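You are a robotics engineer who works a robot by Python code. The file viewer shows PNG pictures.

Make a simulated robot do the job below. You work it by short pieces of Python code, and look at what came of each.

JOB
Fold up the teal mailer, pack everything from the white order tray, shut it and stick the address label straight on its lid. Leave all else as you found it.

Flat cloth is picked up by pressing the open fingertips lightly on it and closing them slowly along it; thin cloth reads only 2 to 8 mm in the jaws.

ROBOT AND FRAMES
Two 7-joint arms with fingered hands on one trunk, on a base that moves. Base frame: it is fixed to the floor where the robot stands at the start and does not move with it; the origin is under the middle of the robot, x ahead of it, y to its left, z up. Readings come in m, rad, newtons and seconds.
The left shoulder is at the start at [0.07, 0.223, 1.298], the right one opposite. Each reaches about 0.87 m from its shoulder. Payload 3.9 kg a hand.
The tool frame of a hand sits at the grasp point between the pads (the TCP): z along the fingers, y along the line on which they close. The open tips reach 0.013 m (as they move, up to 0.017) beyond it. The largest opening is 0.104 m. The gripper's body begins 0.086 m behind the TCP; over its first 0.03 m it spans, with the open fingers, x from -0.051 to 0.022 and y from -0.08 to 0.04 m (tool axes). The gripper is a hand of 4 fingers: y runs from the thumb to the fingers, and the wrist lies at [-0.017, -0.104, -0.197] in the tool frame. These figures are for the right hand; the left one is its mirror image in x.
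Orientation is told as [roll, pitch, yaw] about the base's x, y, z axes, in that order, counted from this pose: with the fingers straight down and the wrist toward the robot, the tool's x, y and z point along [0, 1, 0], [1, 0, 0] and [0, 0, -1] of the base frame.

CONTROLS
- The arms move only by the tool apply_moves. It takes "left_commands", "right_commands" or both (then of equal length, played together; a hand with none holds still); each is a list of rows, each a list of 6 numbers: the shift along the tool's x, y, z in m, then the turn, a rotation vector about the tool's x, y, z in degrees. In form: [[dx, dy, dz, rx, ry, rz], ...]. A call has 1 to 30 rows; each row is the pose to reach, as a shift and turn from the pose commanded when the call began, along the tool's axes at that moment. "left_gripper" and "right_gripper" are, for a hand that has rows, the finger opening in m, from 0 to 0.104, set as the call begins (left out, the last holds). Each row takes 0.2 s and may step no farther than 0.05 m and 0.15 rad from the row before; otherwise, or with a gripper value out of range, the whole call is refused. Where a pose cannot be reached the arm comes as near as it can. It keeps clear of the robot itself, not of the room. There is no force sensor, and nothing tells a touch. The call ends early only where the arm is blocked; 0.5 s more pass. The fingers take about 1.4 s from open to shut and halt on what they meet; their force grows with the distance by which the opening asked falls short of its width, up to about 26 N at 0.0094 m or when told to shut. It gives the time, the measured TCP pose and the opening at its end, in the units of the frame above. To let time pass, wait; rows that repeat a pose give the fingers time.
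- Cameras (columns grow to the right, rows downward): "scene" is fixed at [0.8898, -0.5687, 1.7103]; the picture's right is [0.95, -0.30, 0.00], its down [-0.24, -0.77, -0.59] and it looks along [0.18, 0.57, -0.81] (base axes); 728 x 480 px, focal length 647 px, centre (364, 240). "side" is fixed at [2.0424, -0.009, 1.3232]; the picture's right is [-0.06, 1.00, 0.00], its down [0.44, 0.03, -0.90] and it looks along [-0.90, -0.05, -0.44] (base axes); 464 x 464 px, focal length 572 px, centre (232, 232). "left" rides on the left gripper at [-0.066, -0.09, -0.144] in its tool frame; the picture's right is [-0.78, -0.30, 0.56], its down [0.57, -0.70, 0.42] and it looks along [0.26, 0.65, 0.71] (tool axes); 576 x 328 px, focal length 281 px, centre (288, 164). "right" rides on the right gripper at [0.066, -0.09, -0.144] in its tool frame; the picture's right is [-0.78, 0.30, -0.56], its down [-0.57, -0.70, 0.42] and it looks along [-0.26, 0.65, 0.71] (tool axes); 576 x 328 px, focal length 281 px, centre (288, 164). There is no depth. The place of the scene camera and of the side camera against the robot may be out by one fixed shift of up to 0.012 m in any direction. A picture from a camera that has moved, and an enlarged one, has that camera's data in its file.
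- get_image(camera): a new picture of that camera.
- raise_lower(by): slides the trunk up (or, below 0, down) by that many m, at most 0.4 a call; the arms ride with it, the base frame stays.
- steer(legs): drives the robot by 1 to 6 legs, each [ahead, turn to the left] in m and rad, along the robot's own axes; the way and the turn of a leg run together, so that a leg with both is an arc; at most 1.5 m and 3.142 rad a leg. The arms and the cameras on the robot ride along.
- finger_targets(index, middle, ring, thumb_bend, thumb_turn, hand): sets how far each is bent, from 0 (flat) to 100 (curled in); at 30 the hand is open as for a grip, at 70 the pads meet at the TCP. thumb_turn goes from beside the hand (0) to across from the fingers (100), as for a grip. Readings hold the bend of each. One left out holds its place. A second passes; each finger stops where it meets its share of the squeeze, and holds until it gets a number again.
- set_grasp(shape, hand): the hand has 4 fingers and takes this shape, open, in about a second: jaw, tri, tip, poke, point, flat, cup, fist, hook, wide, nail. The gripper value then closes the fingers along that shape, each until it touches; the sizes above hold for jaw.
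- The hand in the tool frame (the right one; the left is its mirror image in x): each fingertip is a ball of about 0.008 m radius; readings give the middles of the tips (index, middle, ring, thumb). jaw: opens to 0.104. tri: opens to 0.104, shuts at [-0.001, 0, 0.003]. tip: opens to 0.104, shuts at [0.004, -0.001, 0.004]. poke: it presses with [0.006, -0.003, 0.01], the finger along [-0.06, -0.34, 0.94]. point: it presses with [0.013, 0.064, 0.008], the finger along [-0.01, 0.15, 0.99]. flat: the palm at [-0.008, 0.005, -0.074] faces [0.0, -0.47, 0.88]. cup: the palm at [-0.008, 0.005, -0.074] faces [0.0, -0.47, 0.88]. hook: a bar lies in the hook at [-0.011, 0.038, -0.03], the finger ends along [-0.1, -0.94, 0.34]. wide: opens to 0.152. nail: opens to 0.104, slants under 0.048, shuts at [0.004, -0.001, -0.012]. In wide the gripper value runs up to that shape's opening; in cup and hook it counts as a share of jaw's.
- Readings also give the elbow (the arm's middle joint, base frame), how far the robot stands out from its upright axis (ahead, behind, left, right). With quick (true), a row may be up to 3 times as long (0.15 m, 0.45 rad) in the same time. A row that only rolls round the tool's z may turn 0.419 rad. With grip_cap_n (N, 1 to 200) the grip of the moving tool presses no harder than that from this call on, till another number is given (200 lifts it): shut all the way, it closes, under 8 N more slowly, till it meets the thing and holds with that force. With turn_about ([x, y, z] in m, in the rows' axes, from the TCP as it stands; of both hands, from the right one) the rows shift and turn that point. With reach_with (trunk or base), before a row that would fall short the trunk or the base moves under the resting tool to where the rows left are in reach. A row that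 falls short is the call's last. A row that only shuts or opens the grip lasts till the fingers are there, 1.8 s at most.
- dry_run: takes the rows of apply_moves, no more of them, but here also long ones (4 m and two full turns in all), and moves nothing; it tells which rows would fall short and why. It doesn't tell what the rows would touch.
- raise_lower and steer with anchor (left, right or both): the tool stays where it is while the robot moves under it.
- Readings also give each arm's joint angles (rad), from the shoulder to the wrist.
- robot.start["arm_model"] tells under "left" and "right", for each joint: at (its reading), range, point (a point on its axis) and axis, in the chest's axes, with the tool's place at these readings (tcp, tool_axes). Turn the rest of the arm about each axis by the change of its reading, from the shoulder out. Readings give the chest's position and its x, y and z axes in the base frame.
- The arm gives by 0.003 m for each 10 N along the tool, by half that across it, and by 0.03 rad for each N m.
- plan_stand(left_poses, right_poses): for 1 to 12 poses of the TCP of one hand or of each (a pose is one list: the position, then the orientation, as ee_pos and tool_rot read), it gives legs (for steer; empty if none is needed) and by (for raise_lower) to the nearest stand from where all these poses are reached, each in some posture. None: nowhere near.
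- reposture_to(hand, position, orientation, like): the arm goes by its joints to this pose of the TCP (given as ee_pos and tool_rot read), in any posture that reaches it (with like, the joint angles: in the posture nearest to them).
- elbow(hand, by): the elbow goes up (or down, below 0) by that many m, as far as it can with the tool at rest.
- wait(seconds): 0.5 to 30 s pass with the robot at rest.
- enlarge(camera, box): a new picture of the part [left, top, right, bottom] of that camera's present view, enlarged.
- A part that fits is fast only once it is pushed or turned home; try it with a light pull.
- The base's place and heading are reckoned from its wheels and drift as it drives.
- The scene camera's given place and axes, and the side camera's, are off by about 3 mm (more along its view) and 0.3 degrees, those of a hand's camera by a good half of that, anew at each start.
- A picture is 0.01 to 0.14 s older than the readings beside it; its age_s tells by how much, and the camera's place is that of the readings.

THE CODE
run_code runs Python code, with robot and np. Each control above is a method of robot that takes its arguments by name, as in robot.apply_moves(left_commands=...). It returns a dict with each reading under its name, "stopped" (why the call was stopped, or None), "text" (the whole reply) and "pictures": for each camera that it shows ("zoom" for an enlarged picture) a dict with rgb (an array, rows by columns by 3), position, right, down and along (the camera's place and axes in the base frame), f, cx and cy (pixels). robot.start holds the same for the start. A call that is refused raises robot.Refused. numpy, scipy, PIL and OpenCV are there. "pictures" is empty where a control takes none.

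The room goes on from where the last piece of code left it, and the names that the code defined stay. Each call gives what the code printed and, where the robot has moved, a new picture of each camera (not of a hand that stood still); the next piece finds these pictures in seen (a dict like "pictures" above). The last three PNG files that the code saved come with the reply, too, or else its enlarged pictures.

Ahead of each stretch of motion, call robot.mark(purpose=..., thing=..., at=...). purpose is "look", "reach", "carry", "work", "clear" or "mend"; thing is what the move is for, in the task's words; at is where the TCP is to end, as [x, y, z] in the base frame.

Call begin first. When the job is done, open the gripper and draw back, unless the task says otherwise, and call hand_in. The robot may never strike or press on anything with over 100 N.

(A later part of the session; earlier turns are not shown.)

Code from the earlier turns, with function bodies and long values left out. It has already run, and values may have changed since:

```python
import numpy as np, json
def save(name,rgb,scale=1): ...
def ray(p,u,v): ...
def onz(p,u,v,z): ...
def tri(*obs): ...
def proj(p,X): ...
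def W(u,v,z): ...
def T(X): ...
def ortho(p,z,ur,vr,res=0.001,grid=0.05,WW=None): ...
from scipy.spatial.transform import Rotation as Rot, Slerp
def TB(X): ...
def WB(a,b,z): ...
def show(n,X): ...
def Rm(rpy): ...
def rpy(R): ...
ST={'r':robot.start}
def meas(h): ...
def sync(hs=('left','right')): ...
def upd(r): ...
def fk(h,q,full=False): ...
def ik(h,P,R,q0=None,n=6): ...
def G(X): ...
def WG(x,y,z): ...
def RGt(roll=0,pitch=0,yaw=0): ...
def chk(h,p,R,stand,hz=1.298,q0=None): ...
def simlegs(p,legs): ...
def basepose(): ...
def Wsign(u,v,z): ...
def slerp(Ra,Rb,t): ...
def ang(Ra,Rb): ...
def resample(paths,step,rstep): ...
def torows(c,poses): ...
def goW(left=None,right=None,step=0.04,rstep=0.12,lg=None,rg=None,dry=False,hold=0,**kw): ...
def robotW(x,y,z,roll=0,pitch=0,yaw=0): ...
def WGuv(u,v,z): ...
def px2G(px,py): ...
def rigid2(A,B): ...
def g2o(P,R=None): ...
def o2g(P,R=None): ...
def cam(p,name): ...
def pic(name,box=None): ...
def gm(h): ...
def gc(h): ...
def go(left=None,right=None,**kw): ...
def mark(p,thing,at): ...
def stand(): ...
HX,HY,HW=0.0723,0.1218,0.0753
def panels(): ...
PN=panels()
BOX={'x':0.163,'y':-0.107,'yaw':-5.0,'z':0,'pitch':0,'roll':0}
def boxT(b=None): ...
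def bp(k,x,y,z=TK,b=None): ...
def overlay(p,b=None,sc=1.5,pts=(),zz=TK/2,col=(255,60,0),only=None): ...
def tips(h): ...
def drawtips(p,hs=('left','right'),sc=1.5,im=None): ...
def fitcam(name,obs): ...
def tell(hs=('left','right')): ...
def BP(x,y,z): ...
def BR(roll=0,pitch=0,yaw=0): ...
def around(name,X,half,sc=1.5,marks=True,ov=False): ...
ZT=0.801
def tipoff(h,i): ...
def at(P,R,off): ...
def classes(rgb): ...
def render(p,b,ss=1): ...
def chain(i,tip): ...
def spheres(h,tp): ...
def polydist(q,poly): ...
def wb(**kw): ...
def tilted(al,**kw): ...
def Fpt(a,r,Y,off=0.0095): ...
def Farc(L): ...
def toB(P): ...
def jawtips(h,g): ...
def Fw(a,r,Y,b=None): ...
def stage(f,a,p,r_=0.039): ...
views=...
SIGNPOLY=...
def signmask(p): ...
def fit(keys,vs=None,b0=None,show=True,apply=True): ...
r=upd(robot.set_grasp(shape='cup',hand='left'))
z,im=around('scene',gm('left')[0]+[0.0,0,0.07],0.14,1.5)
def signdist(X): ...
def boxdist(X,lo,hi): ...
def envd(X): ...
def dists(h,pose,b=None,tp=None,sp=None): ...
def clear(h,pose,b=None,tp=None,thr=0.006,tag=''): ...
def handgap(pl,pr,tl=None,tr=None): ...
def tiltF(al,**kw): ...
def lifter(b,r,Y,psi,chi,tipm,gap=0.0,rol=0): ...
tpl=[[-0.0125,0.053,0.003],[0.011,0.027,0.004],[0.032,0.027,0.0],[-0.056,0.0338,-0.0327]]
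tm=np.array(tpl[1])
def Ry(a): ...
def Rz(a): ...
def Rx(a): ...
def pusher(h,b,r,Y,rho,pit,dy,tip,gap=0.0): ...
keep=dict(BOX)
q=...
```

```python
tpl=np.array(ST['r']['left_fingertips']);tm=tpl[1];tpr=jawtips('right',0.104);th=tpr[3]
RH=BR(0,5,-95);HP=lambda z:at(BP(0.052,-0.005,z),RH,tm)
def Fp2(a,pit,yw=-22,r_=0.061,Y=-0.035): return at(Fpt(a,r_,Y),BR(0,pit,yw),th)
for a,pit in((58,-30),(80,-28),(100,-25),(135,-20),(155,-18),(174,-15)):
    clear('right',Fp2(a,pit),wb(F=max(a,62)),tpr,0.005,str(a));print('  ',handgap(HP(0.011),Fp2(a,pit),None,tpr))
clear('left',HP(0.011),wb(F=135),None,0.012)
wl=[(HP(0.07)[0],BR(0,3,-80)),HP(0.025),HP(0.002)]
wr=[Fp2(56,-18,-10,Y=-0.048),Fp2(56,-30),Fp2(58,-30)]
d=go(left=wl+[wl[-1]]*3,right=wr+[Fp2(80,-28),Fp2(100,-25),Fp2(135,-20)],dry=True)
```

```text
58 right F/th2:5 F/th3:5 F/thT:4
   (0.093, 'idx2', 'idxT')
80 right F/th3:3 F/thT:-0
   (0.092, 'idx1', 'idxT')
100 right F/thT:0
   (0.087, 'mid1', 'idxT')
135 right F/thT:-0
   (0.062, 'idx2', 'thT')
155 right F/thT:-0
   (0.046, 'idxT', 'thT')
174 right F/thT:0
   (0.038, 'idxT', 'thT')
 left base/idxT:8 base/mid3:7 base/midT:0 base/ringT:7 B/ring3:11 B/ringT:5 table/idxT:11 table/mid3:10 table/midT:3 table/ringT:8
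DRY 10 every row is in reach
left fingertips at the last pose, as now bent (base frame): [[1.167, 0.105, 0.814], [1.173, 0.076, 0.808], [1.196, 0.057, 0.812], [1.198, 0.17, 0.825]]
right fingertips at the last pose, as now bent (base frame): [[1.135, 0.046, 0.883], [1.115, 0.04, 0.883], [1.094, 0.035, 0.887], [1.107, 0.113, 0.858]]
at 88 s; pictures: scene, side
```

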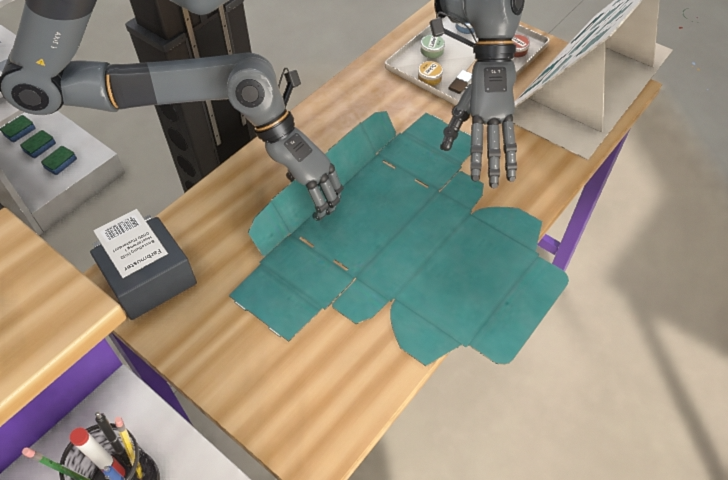

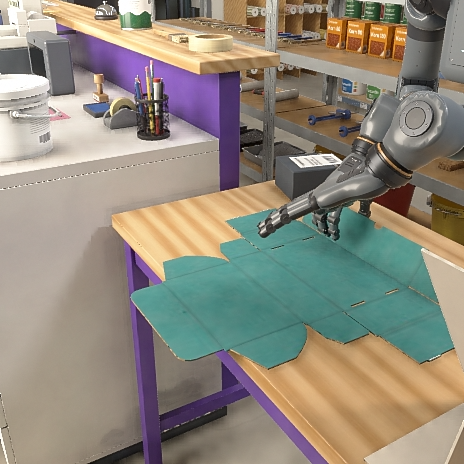

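```python
HP=lambda z:at(BP(0.052,-0.028,z),RH,tm)
def Fp2(a,pit,yw=-22,r_=0.061,Y=-0.03): return at(Fpt(a,r_,Y),BR(0,pit,yw),th)
g0=gc('right')
wl=[(HP(0.08)[0],BR(0,3,-80)),HP(0.025),HP(0.002)]
wr=[(g0[0]+[0,0,0.004],BR(0,-3,-3)),Fp2(52,-20,-15,Y=-0.045),Fp2(55,-30)]
mark('reach','mailer base: hold it down',HP(0.002)[0])
go(left=wl,right=wr,step=[0.03,0.02,0.007],rg=0.104);tell();print(toB(tips('left')[1]))
mark('work','front wall of the mailer: fold it flat',Fp2(105,-24)[0])
go(right=[Fp2(68,-30),Fp2(85,-28),Fp2(105,-24)],step=0.012);tell()
BOX['F']=103;fit(['x','y','yaw','F']);
```

```text
left P [ 0.055  -0.0345  0.7953] rpy [ -0.1   4.6 -95. ] err mm [-0.1 -0.7 -0.1] gap 0.0602 bend [0.0, 0.0, 0.0, 36.0, 24.0] q [ 1.3   0.68 -1.9   1.74  1.6  -0.38 -0.49] elb [-0.04  0.29  1.23]
right P [-0.0634 -0.16    0.879 ] rpy [ -0.1 -29.9 -22. ] err mm [-1.  -0.5  1.1] gap 0.1012 bend [31.0, 30.0, 30.0, 30.0, 98.0] q [-0.7   0.36 -0.84  2.06 -1.48 -1.06  1.64] elb [-0.51 -0.32  1.05]
t 90.8 chest z 1.2736
[ 0.0514 -0.0363  0.0098]
left P [ 0.0547 -0.0325  0.7941] rpy [ -0.2   4.5 -94.9] err mm [-0.3  1.3 -1.3] gap 0.057 bend [0.0, 0.0, 0.0, 36.0, 24.0] q [ 1.3   0.68 -1.9   1.74  1.6  -0.37 -0.49] elb [-0.04  0.29  1.23]
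right P [-0.0109 -0.1593  0.8894] rpy [ -0.1 -23.7 -21.7] err mm [-0.6  1.3  0.2] gap 0.0952 bend [31.0, 30.0, 30.0, 34.0, 98.0] q [-0.59  0.21 -0.77  2.09 -1.22 -1.04  1.32] elb [-0.47 -0.29  1.02]
t 92.2 chest z 1.2735
fit {'x': 0.0442, 'y': -0.1091, 'yaw': 1.0806, 'F': 72.2251} cost 26227 -> 1805
at 93 s; pictures: scene, right, left, side, a.png, b.png
```

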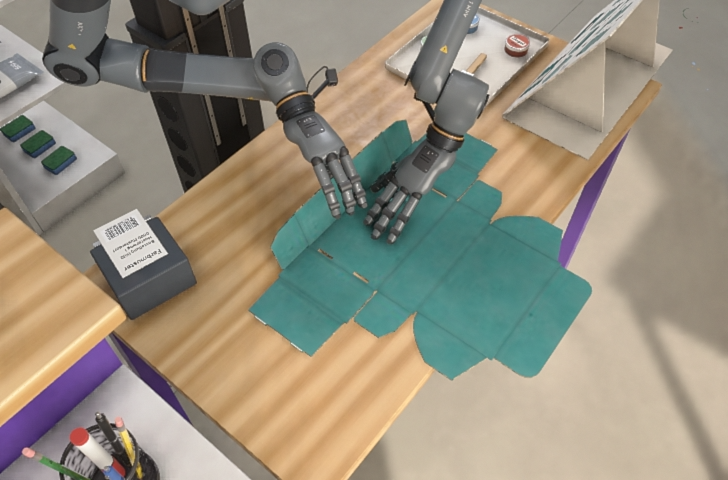

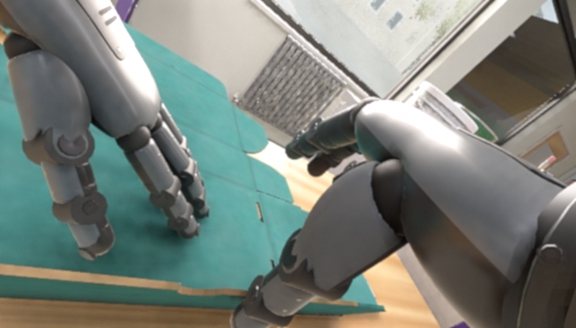

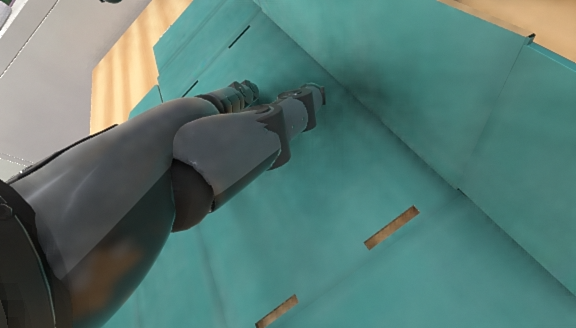

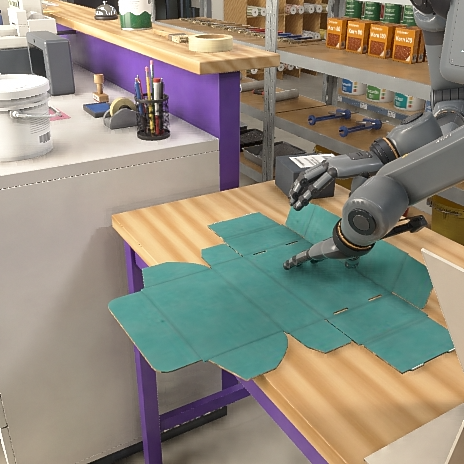

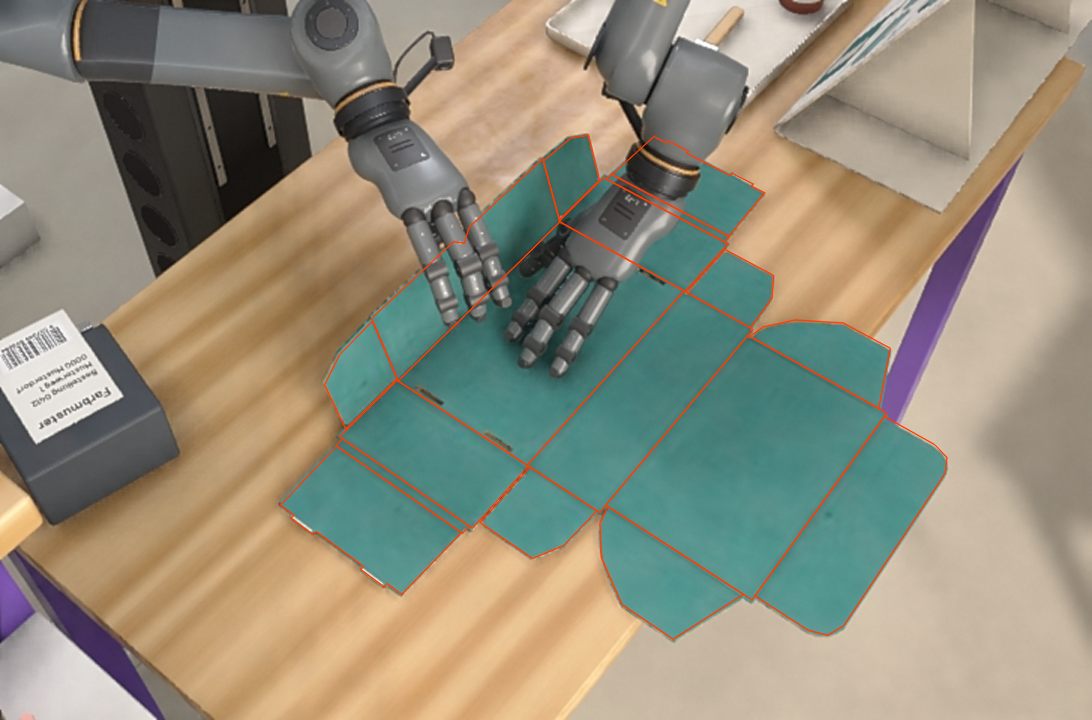

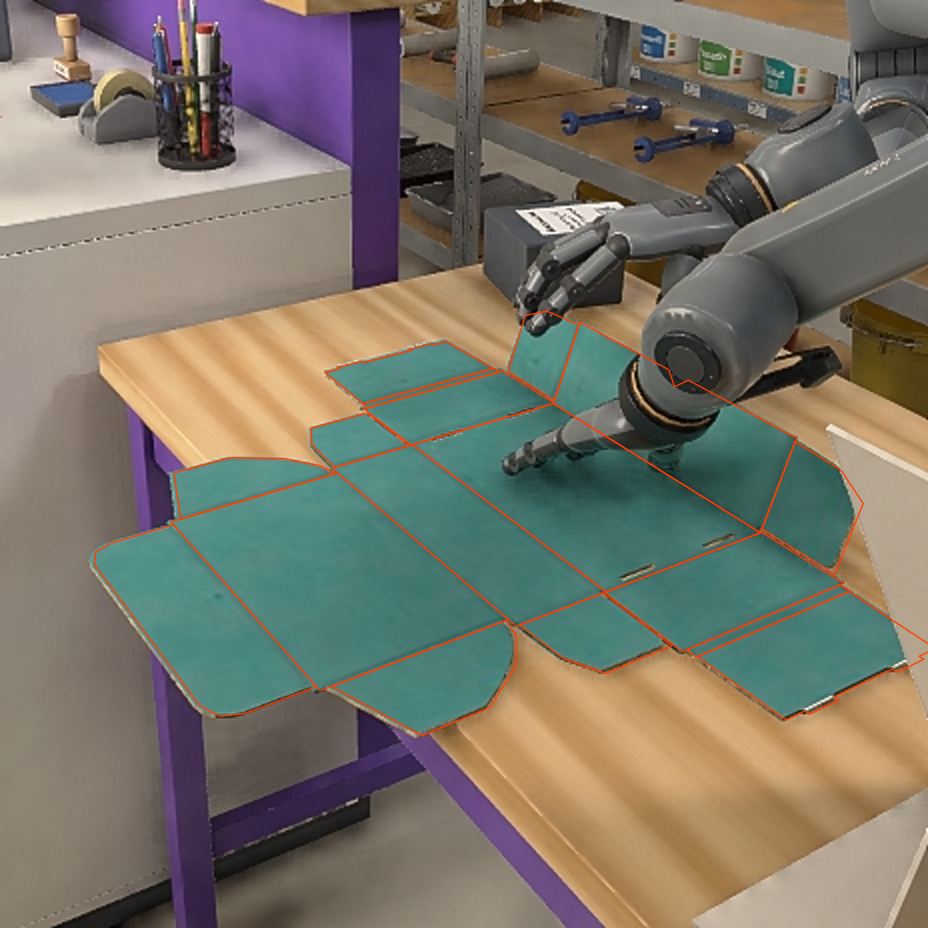

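```python
tpl=np.array(ST['r']['left_fingertips']);tm=tpl[1];print(tpl,ST['r']['right_fingertips'])
RH=BR(0,8,-95);HP=lambda z:at(BP(0.055,-0.028,z),RH,tm)
clear('left',HP(0.011),wb(F=135),None,0.012)
mark('mend','mailer base: hold it down',HP(0.002)[0])
go(left=[HP(0.016),HP(0.002)],step=[0.02,0.006]);tell();print(toB(tips('left')[1]),ST['r']['left_fingertips'])
```

```text
[[-0.0164  0.0988 -0.028 ]
 [ 0.0114  0.1095 -0.0261]
 [ 0.0392  0.1011 -0.0278]
 [-0.054   0.0402 -0.0353]] [[0.0114, 0.0587, 0.0032], [-0.0107, 0.0604, 0.0039], [-0.0346, 0.0598, 0.0009], [-0.0004, -0.0606, 0.0009]]
 left base/idx3:10 base/idxT:3 base/mid3:7 base/midT:0 base/ring3:12 base/ringT:8 B/midT:11 B/ring3:8 B/ringT:3 table/idxT:6 table/mid3:10 table/midT:3 table/ring3:11 table/ringT:6
left P [ 0.0966 -0.0235  0.7936] rpy [  0.2   6.8 -93.8] err mm [ 0.6 -0.   1.2] gap 0.0601 bend [0.0, 0.0, 0.0, 36.0, 24.0] q [ 1.28  0.64 -1.82  1.58  1.75 -0.48 -0.66] elb [-0.04  0.28  1.22]
right P [-0.0106 -0.1604  0.8896] rpy [ -0.1 -23.8 -21.7] err mm [-0.3  0.2  0.4] gap 0.0951 bend [31.0, 30.0, 30.0, 35.0, 98.0] q [-0.59  0.21 -0.77  2.09 -1.23 -1.04  1.32] elb [-0.47 -0.29  1.03]
t 94.2 chest z 1.2733
[ 0.0553 -0.0303  0.0066] [[-0.0164, 0.0988, -0.028], [0.0112, 0.1119, -0.0274], [0.0392, 0.1011, -0.0278], [-0.054, 0.0402, -0.0353]]
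at 94 s; pictures: scene, right, left, side
```

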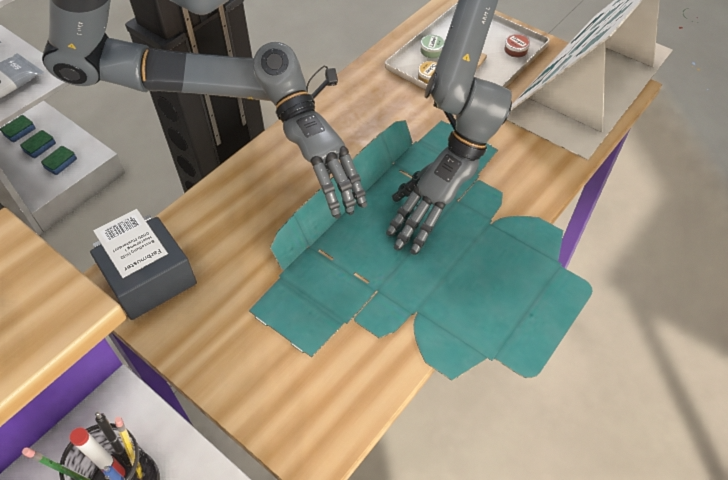

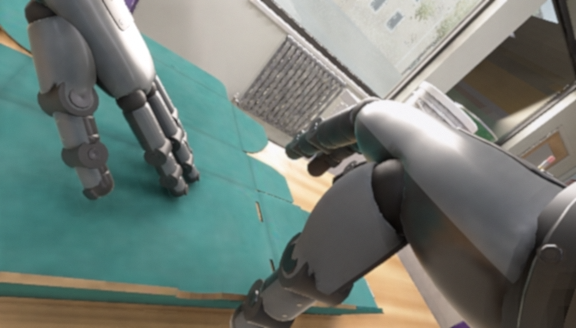

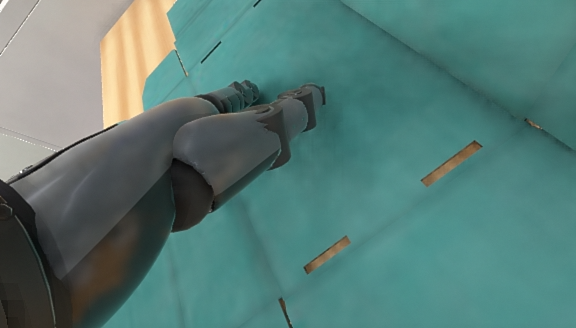

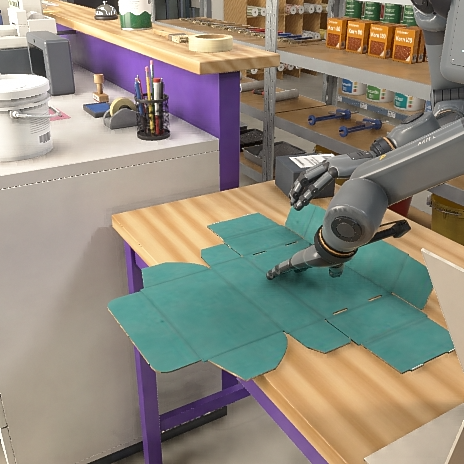

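```python
mark('work','front wall of the mailer: fold it flat',Fp2(105,-24)[0])
go(left=[HP(-0.006),HP(-0.006),HP(-0.006)],right=[gc('right'),Fp2(88,-27),Fp2(106,-24)],step=[0.005,0.011,0.011]);tell();print(toB(tips('left')[1]),ST['r']['left_fingertips'],ST['r']['right_fingertips'][3])
BOX['F']=103;fit(['x','y','yaw','F']);
```

```text
left P [ 0.096  -0.0265  0.7925] rpy [  0.8   4.9 -93.8] err mm [-0.  -3.   8.1] gap 0.0601 bend [0.0, 0.0, 0.0, 36.0, 24.0] q [ 1.25  0.64 -1.8   1.58  1.76 -0.46 -0.7 ] elb [-0.04  0.28  1.22]
right P [ 0.0282 -0.1588  0.8903] rpy [ -0.3 -23.9 -20.3] err mm [-2.7  1.   1.2] gap 0.0978 bend [31.0, 30.0, 30.0, 5.0, 98.0] q [-0.44  0.22 -0.74  2.04 -1.09 -1.08  1.26] elb [-0.43 -0.29  1.  ]
t 96.6 chest z 1.2736
[ 0.0546 -0.0305  0.0066] [[-0.0164, 0.0988, -0.028], [0.0112, 0.1099, -0.0244], [0.0392, 0.1011, -0.0278], [-0.054, 0.0402, -0.0353]] [0.0005, -0.0619, 0.0001]
fit {'x': 0.0458, 'y': -0.1091, 'yaw': 1.123, 'F': 100.9887} cost 2455 -> 1893
at 97 s; pictures: scene, right, side, a.png, b.png
```

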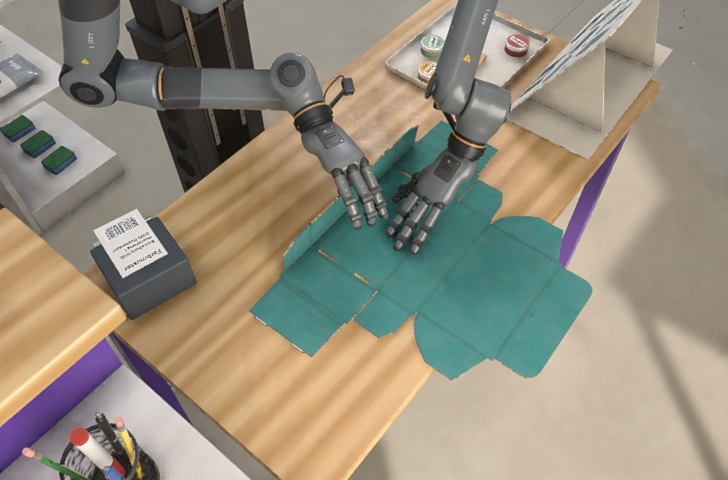

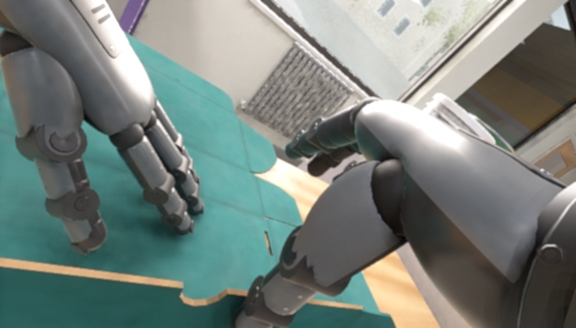

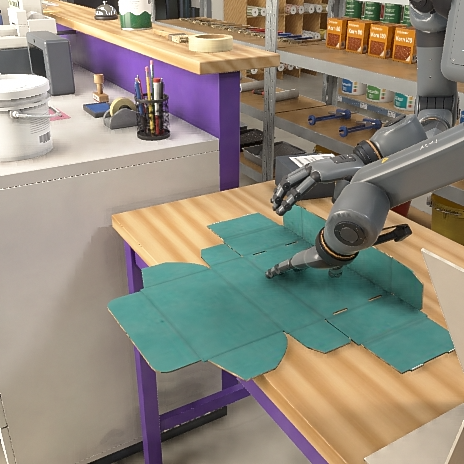

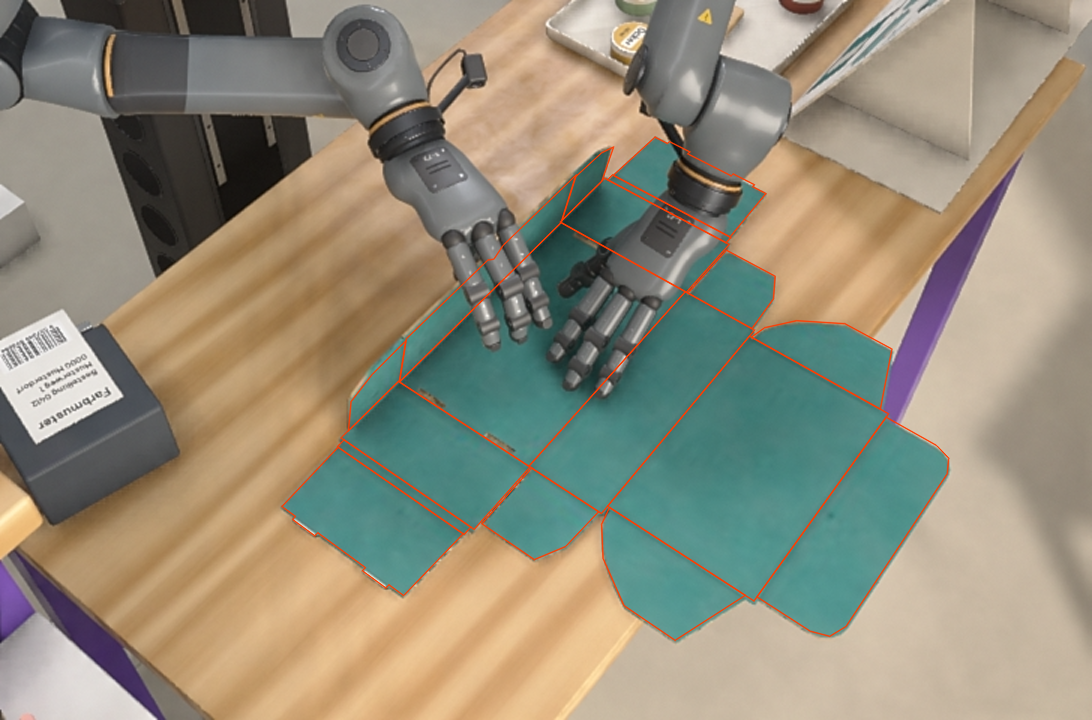

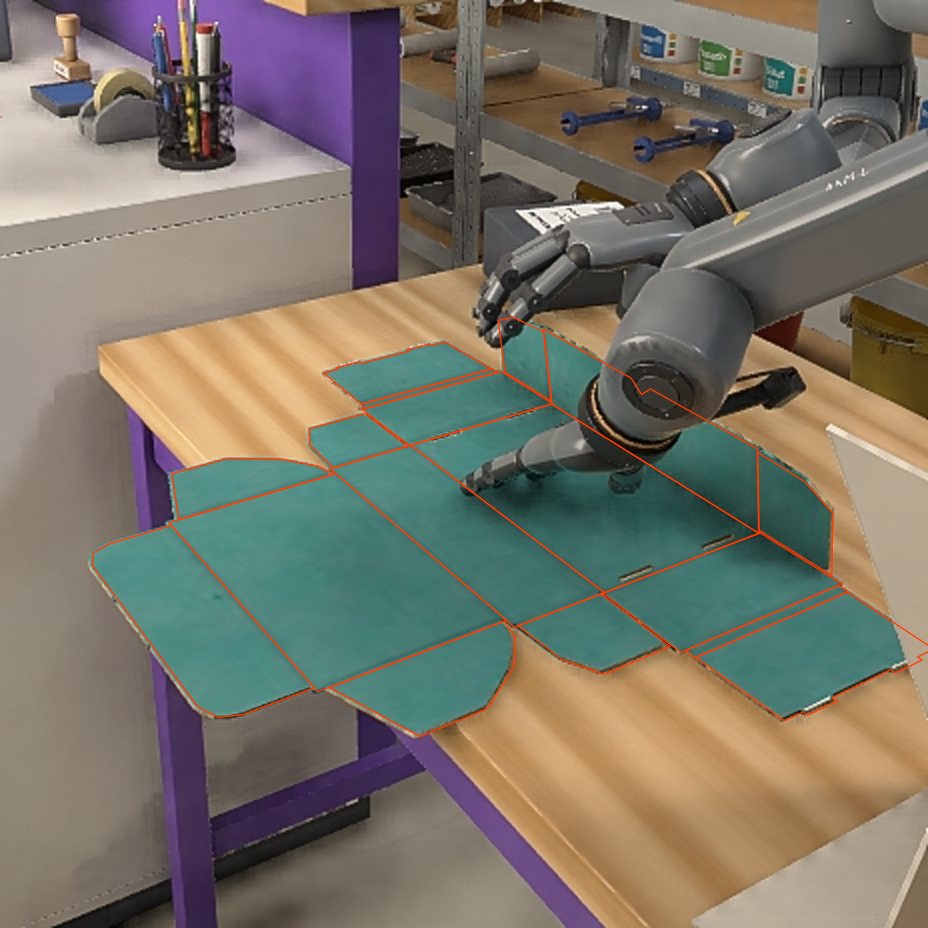

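```python
for a in(135,142,150): clear('left',gm('left'),wb(F=a),None,0.005,str(a))
go(right=[Fp2(122,-22),Fp2(143,-18)],step=0.011);tell()
BOX['F']=140;fit(['x','y','yaw','F'],show=False)
if BOX['F']>132:
    Pl,Rl=gc('left')
    go(left=[(Pl+[0.004,0.004,0.022],Rl),(Pl+[0.02,0.03,0.06],Rl),(Pl+[0.02,0.05,0.08],Rl)],right=[Fp2(148,-17),Fp2(163,-14),Fp2(179,-12)],step=[0.009,0.02,0.01],hold=2);tell()
    BOX['F']=175;fit(['x','y','yaw'])
    z=pic('right');save('c.png',overlay(z,sc=2))
```

```text
135 left base/idxT:-0 base/mid3:2 base/midT:-4 base/ringT:4 B/ring3:5 B/ringT:0 table/idxT:3 table/mid3:5 table/midT:-1 table/ringT:3
142 left base/idxT:-0 base/mid3:2 base/midT:-4 base/ringT:4 B/ring3:5 B/ringT:0 table/idxT:3 table/mid3:5 table/midT:-1 table/ringT:3
150 left base/idxT:-0 base/mid3:2 base/midT:-4 base/ringT:4 F/th2:3 F/th3:2 B/ring3:5 B/ringT:0 table/idxT:3 table/mid3:5 table/midT:-1 table/ringT:3
left P [ 0.0958 -0.027   0.793 ] rpy [  0.9   4.8 -93.7] err mm [-0.2 -3.5  8.6] gap 0.0601 bend [0.0, 0.0, 0.0, 36.0, 24.0] q [ 1.25  0.64 -1.8   1.58  1.76 -0.46 -0.7 ] elb [-0.04  0.28  1.22]
right P [ 0.0671 -0.1585  0.8682] rpy [ -0.2 -17.5 -20.5] err mm [-3.   1.4  1.9] gap 0.0978 bend [31.0, 30.0, 30.0, 5.0, 98.0] q [-0.26  0.22 -0.71  1.95 -0.85 -1.17  1.19] elb [-0.37 -0.3   0.99]
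t 98.3 chest z 1.2741
fit {'x': 0.0458, 'y': -0.1091, 'yaw': 1.1237, 'F': 137.9362} cost 2027 -> 1923
left P [0.1147 0.0268 0.863 ] rpy [ -0.1   8.  -93.9] err mm [-1.3  0.3 -1.4] gap 0.0601 bend [0.0, 0.0, 0.0, 36.0, 24.0] q [ 1.35  0.85 -1.74  1.73  1.84 -0.62 -0.74] elb [-0.05  0.33  1.27]
right P [ 0.0891 -0.1599  0.826 ] rpy [ -0.1 -11.9 -20.8] err mm [-0.4  0.3 -0.5] gap 0.0948 bend [31.0, 30.0, 30.0, 35.0, 98.0] q [-0.15  0.23 -0.69  1.82 -0.7  -1.18  1.22] elb [-0.34 -0.31  0.99]
t 103.2 chest z 1.2745
fit {'x': 0.1329, 'y': -0.1081, 'yaw': 4.737} cost 61515 -> 10813
at 103 s; pictures: scene, right, left, side, a.png, b.png, c.png
```

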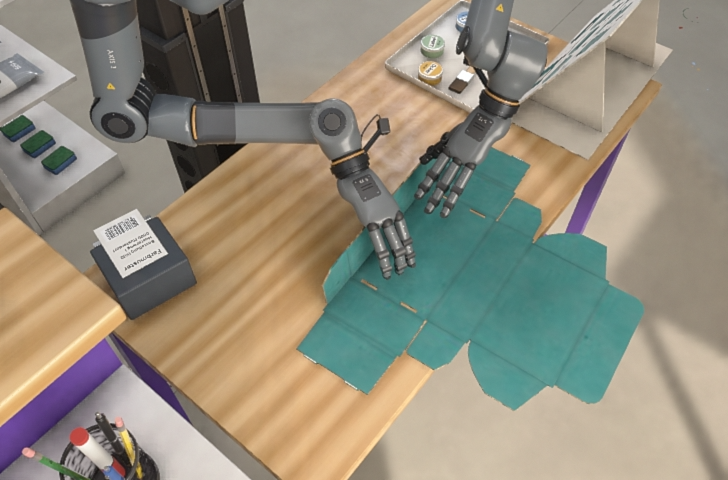

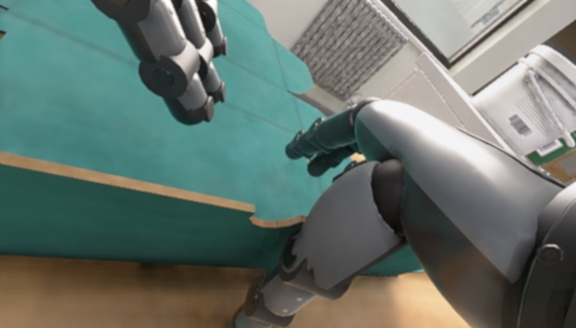

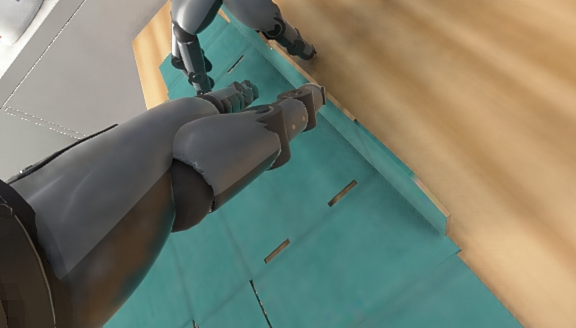

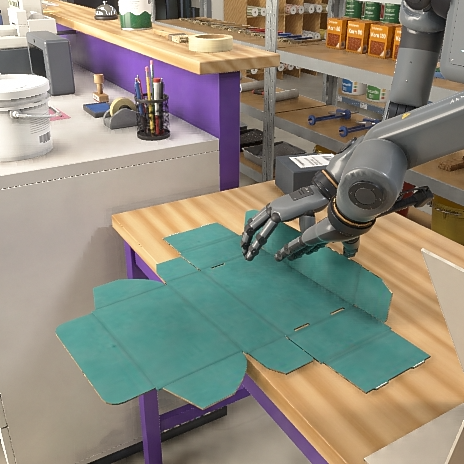

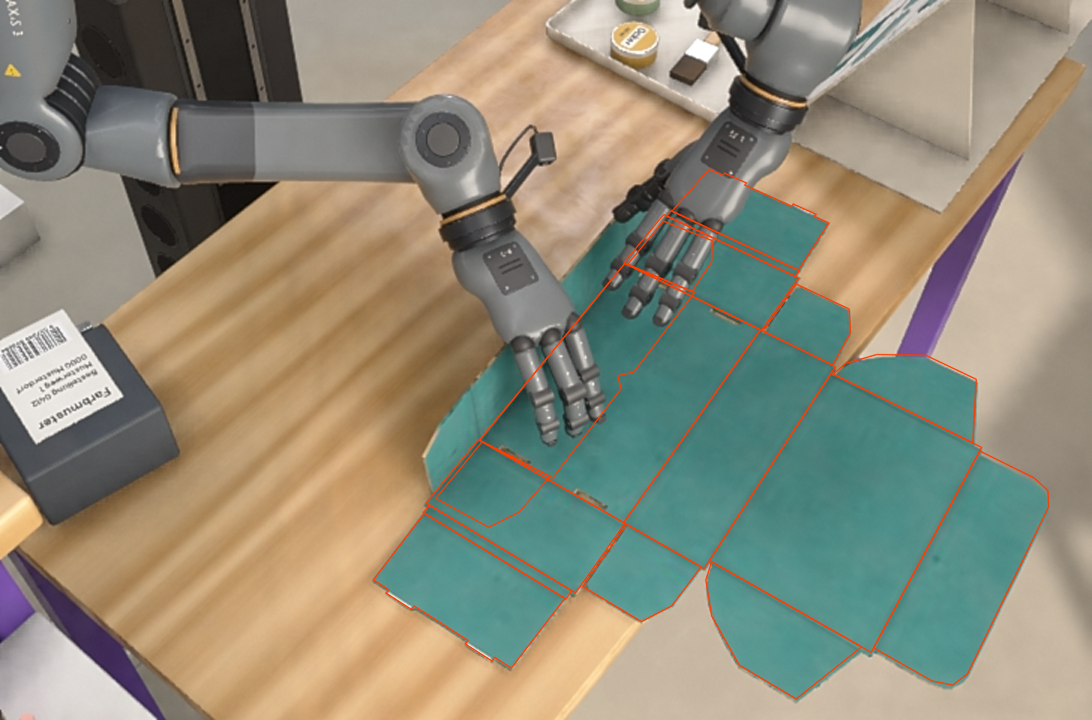

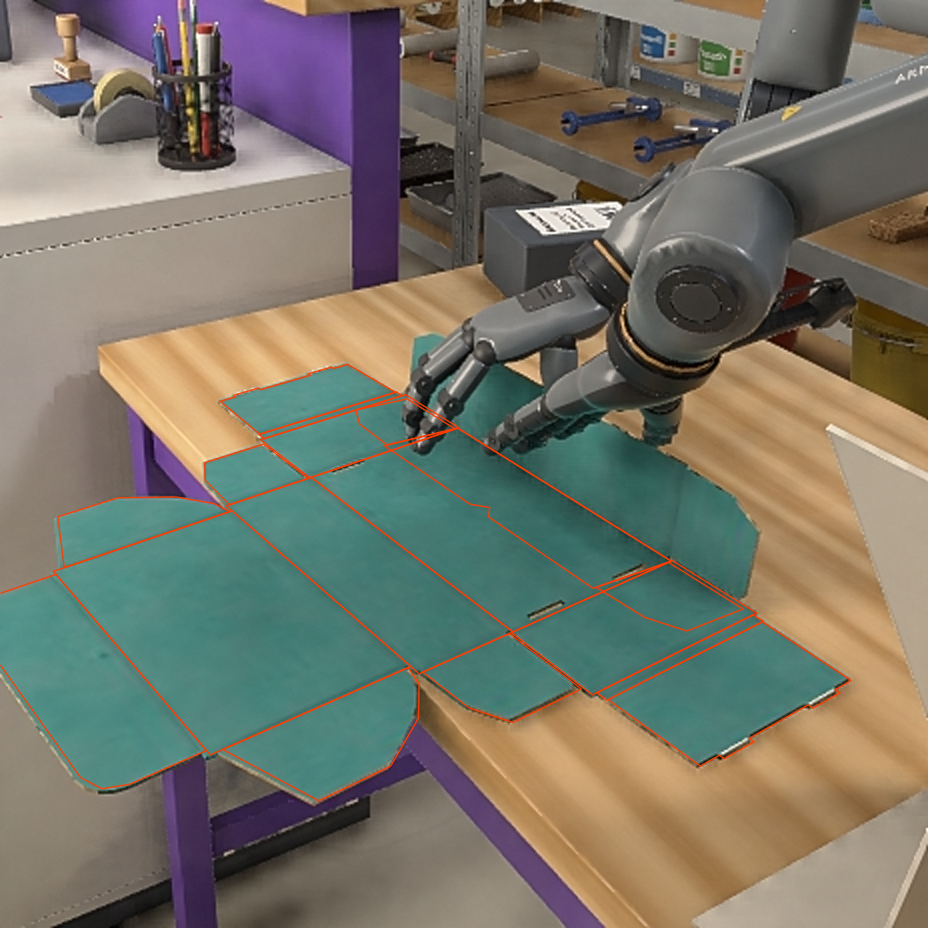

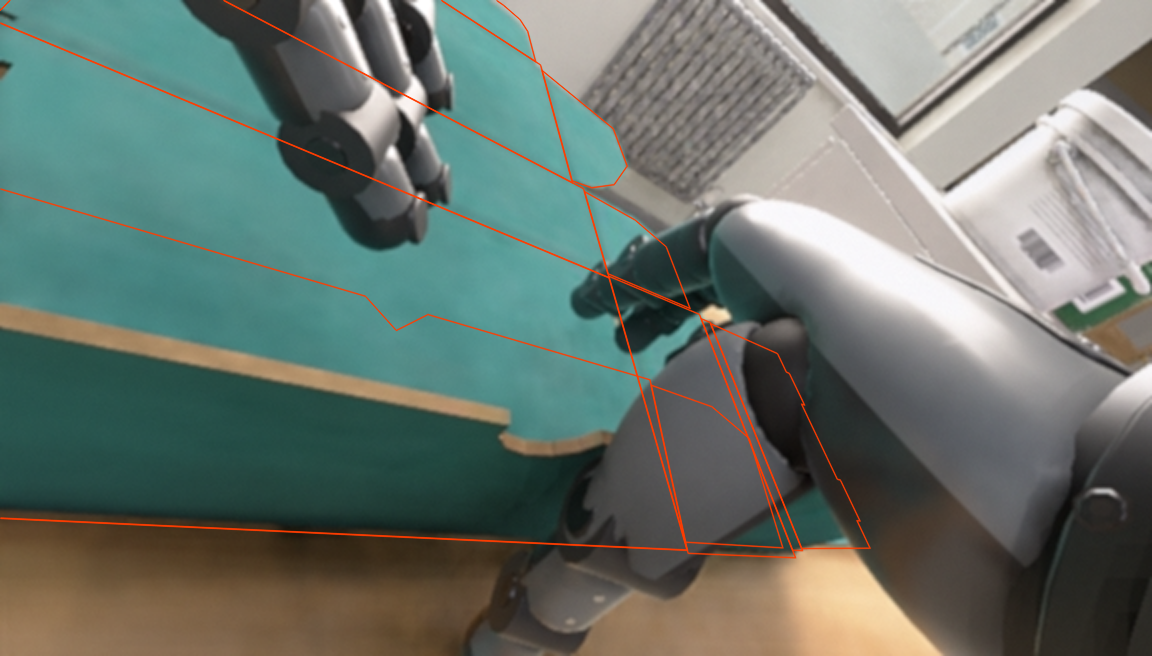

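```python
import inspect
print(BOX)
print(PN)
tell()
```

```text
{'x': np.float64(0.13292321787536962), 'y': np.float64(-0.10807207673165503), 'yaw': np.float64(4.737020924643385), 'z': 0, 'pitch': 0, 'roll': 0, 'F': 175, 'B': 0, 'lid': 0, 'tuck': 0.0, 'eFL': 0.0, 'eBL': 0.0, 'oL': 0.0, 'sL': 0.0, 'iL': 0.0, 'dL': 0.0, 'eFR': 0.0, 'eBR': 0.0, 'oR': 0.0, 'sR': 0.0, 'iR': 0.0, 'dR': 0.0}
{'base': (None, None, [(-0.0723, -0.1218), (0.0723, -0.1218), (0.0723, 0.1218), (-0.0723, 0.1218)]), 'F': ('base', ((-0.0723, 0), (0, 1)), [(-0.0723, -0.1218), (-0.0723, 0.1218), (-0.1476, 0.1218), (-0.1476, 0.011), (-0.1376, 0), (-0.1476, -0.011), (-0.1476, -0.1218)]), 'B': ('base', ((0.0723, 0), (0, -1)), [(0.0723, -0.1218), (0.0723, 0.1218), (0.1476, 0.1218), (0.1476, -0.1218)]), 'lid': ('B', ((0.1476, 0), (0, -1)), [(0.1476, -0.113), (0.1476, 0.113), (0.28859999999999997, 0.113), (0.28859999999999997, -0.113)]), 'tuck': ('lid', ((0.28859999999999997, 0), (0, -1)), [(0.28859999999999997, -0.1085), (0.28859999999999997, 0.1085), (0.33659999999999995, 0.1085), (0.35059999999999997, 0.103), (0.3566, 0.088), (0.3566, -0.088), (0.35059999999999997, -0.103), (0.33659999999999995, -0.1085)]), 'eFL': ('F', ((0, 0.1218), (1, 0)), [(-0.0753, 0.1218), (-0.0753, 0.18980000000000002), (-0.1293, 0.18980000000000002), (-0.1423, 0.1648), (-0.14479999999999998, 0.1218)]), 'eBL': ('B', ((0, 0.1218), (1, 0)), [(0.0753, 0.1218), (0.0753, 0.18980000000000002), (0.1293, 0.18980000000000002), (0.1423, 0.1648), (0.14479999999999998, 0.1218)]), 'oL': ('base', ((0, 0.1218), (1, 0)), [(-0.0735, 0.1218), (0.0735, 0.1218), (0.0735, 0.1978), (-0.0735, 0.1978)]), 'sL': ('oL', ((0, 0.1978), (1, 0)), [(-0.07, 0.1978), (0.07, 0.1978), (0.07, 0.20650000000000002), (-0.07, 0.20650000000000002)]), 'iL': ('sL', ((0, 0.20650000000000002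), (1, 0)), [(-0.069, 0.20650000000000002), (0.069, 0.20650000000000002), (0.0665, 0.2785), (0.051, 0.2785), (0.051, 0.2821), (0.026, 0.2821), (0.026, 0.2785), (-0.026, 0.2785), (-0.026, 0.2821), (-0.051, 0.2821), (-0.051, 0.2785), (-0.0665, 0.2785)]), 'dL': ('lid', ((0, 0.113), (1, 0)), [(0.1496, 0.113), (0.15360000000000001, 0.13), (0.1726, 0.155), (0.2096, 0.179), (0.2576, 0.179), (0.2806, 0.113)]), 'eFR': ('F', ((0, -0.1218), (-1, 0)), [(-0.0753, -0.1218), (-0.0753, -0.18980000000000002), (-0.1293, -0.18980000000000002), (-0.1423, -0.1648), (-0.14479999999999998, -0.1218)]), 'eBR': ('B', ((0, -0.1218), (-1, 0)), [(0.0753, -0.1218), (0.0753, -0.18980000000000002), (0.1293, -0.18980000000000002), (0.1423, -0.1648), (0.14479999999999998, -0.1218)]), 'oR': ('base', ((0, -0.1218), (-1, 0)), [(-0.0735, -0.1218), (0.0735, -0.1218), (0.0735, -0.1978), (-0.0735, -0.1978)]), 'sR': ('oR', ((0, -0.1978), (-1, 0)), [(-0.07, -0.1978), (0.07, -0.1978), (0.07, -0.20650000000000002), (-0.07, -0.20650000000000002)]), 'iR': ('sR', ((0, -0.20650000000000002), (-1, 0)), [(-0.069, -0.20650000000000002), (0.069, -0.20650000000000002), (0.0665, -0.2785), (0.051, -0.2785), (0.051, -0.2821), (0.026, -0.2821), (0.026, -0.2785), (-0.026, -0.2785), (-0.026, -0.2821), (-0.051, -0.2821), (-0.051, -0.2785), (-0.0665, -0.2785)]), 'dR': ('lid', ((0, -0.113), (-1, 0)), [(0.1496, -0.113), (0.15360000000000001, -0.13), (0.1726, -0.155), (0.2096, -0.179), (0.2576, -0.179), (0.2806, -0.113)])}
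left P [0.1147 0.0268 0.863 ] rpy [ -0.1   8.  -93.9] err mm [-1.3  0.3 -1.4] gap 0.0601 bend [0.0, 0.0, 0.0, 36.0, 24.0] q [ 1.35  0.85 -1.74  1.73  1.84 -0.62 -0.74] elb [-0.05  0.33  1.27]
right P [ 0.0891 -0.1599  0.826 ] rpy [ -0.1 -11.9 -20.8] err mm [-0.4  0.3 -0.5] gap 0.0948 bend [31.0, 30.0, 30.0, 35.0, 98.0] q [-0.15  0.23 -0.69  1.82 -0.7  -1.18  1.22] elb [-0.34 -0.31  0.99]
t 103.2 chest z 1.2745
at 103 s; pictures: none, as the robot has not moved
```

```python
BOX['F']=72
vs=views()
print(fit(['x','y','yaw','F'],vs))
print({k:round(float(BOX[k]),4) for k in ['x','y','yaw','F']})
```

```text
fit {'x': 0.1338, 'y': -0.1086, 'yaw': 4.8421, 'F': 87.6794} cost 4804 -> 1752
{'x': np.float64(0.13375647293071397), 'y': np.float64(-0.10857484530809756), 'yaw': np.float64(4.842056468591159), 'z': 0, 'pitch': 0, 'roll': 0, 'F': np.float64(87.67936632360065), 'B': 0, 'lid': 0, 'tuck': 0.0, 'eFL': 0.0, 'eBL': 0.0, 'oL': 0.0, 'sL': 0.0, 'iL': 0.0, 'dL': 0.0, 'eFR': 0.0, 'eBR': 0.0, 'oR': 0.0, 'sR': 0.0, 'iR': 0.0, 'dR': 0.0}
{'x': 0.1338, 'y': -0.1086, 'yaw': 4.8421, 'F': 87.6794}
at 103 s; pictures: a.png, b.png
```

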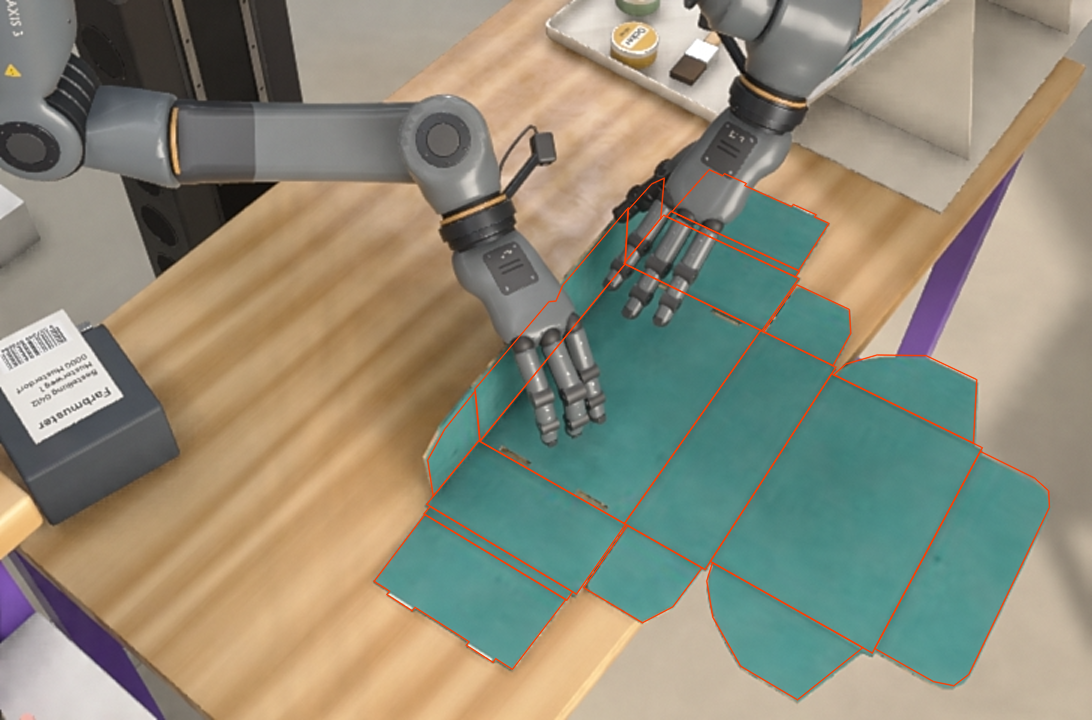

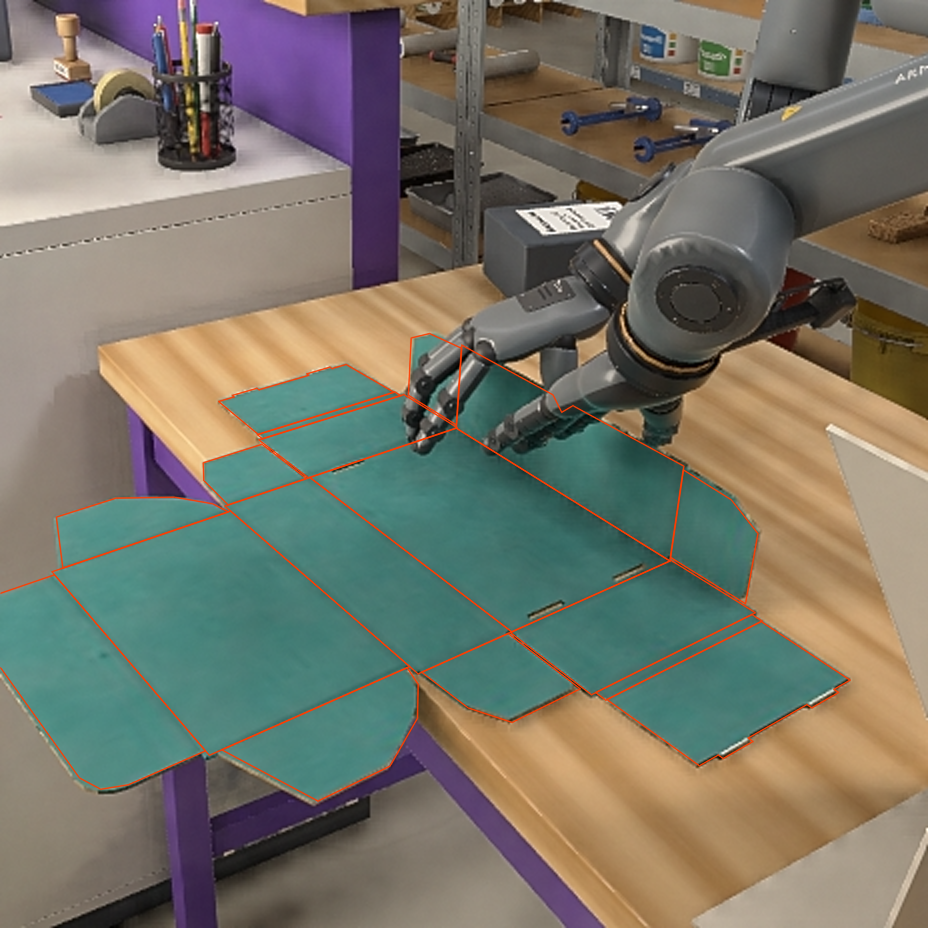

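```python
b=wb()
print(clear('right',gm('right'),b,thr=0.03,tag='now'))
print(clear('left',gm('left'),b,thr=0.03,tag='now'))
X=bp('eFR',-0.11,-0.16)
p1=around('scene',X,50,sc=1.2,marks=False,ov=True)
print(type(p1))
X2=bp('eFL',-0.11,0.16)
p2=around('side',X2,45,sc=1.2,marks=False,ov=True)
print(type(p2))
```

```text
now right base/idxT:23 base/midT:23 base/ringT:25 base/th3:28 base/thT:23 F/ring1:26 F/th1:17 F/th2:22 F/th3:21 F/thT:19 F/palm:28 oR/ringT:30 table/idxT:26 table/midT:26 table/ringT:28 table/th2:22 table/th3:13 table/thT:4
{('base', 'idxT'): np.float64(0.022921468951198738), ('base', 'midT'): np.float64(0.022607433457136346), ('base', 'ringT'): np.float64(0.025443462518476408), ('base', 'th3'): np.float64(0.028452861962853286), ('base', 'thT'): np.float64(0.022504013768397807), ('F', 'ring1'): np.float64(0.025681369125035738), ('F', 'th1'): np.float64(0.01655567267261228), ('F', 'th2'): np.float64(0.022206735815248152), ('F', 'th3'): np.float64(0.02148782333261419), ('F', 'thT'): np.float64(0.019263258574095478), ('F', 'palm'): np.float64(0.027777197849006407), ('oR', 'ringT'): np.float64(0.029909406758368166), ('table', 'idxT'): np.float64(0.02592146895119874), ('table', 'midT'): np.float64(0.02560743345713635), ('table', 'ringT'): np.float64(0.02844346251847641), ('table', 'th2'): np.float64(0.021849477777348476), ('table', 'th3'): np.float64(0.012826815600019643), ('table', 'thT'): np.float64(0.0038082738185687484)}
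now left F/idx3:28 F/idxT:27 F/th2:25 F/th3:16 F/thT:8 eFL/th2:28 eFL/th3:23 eFL/thT:20
{('F', 'idx3'): np.float64(0.028061525855350516), ('F', 'idxT'): np.float64(0.02662204992508336), ('F', 'th2'): np.float64(0.025091085780808785), ('F', 'th3'): np.float64(0.016400311577653228), ('F', 'thT'): np.float64(0.007849672171023513), ('eFL', 'th2'): np.float64(0.028231675349347903), ('eFL', 'th3'): np.float64(0.022891374060329078), ('eFL', 'thT'): np.float64(0.020200604429068375)}
<class 'tuple'>
<class 'tuple'>
at 103 s; pictures: 193_zoom.png, 194_zoom.png
```

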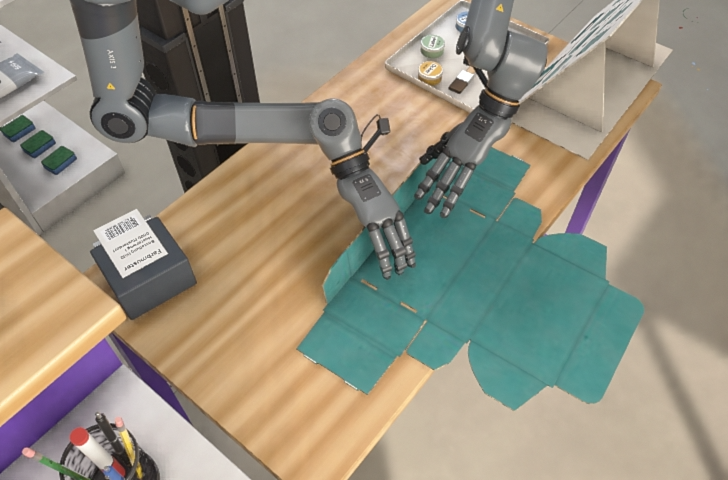

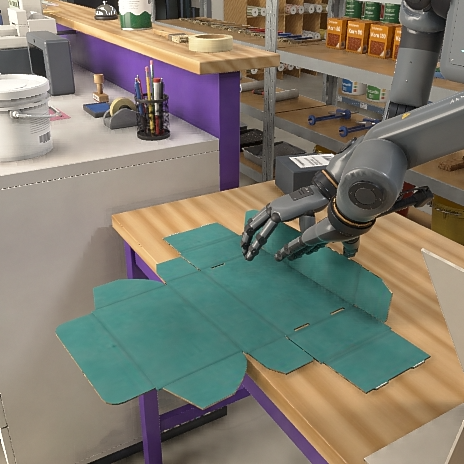

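```python
p1=around('scene',bp('eFR',-0.10,-0.14),0.07,sc=1.2,marks=False,ov=True)
save('a.png',np.array(p1[1]))
p2=around('side',bp('eFL',-0.10,0.14),0.07,sc=1.2,marks=False,ov=True)
save('b.png',np.array(p2[1]))
```

```text
at 103 s; pictures: a.png, b.png
```

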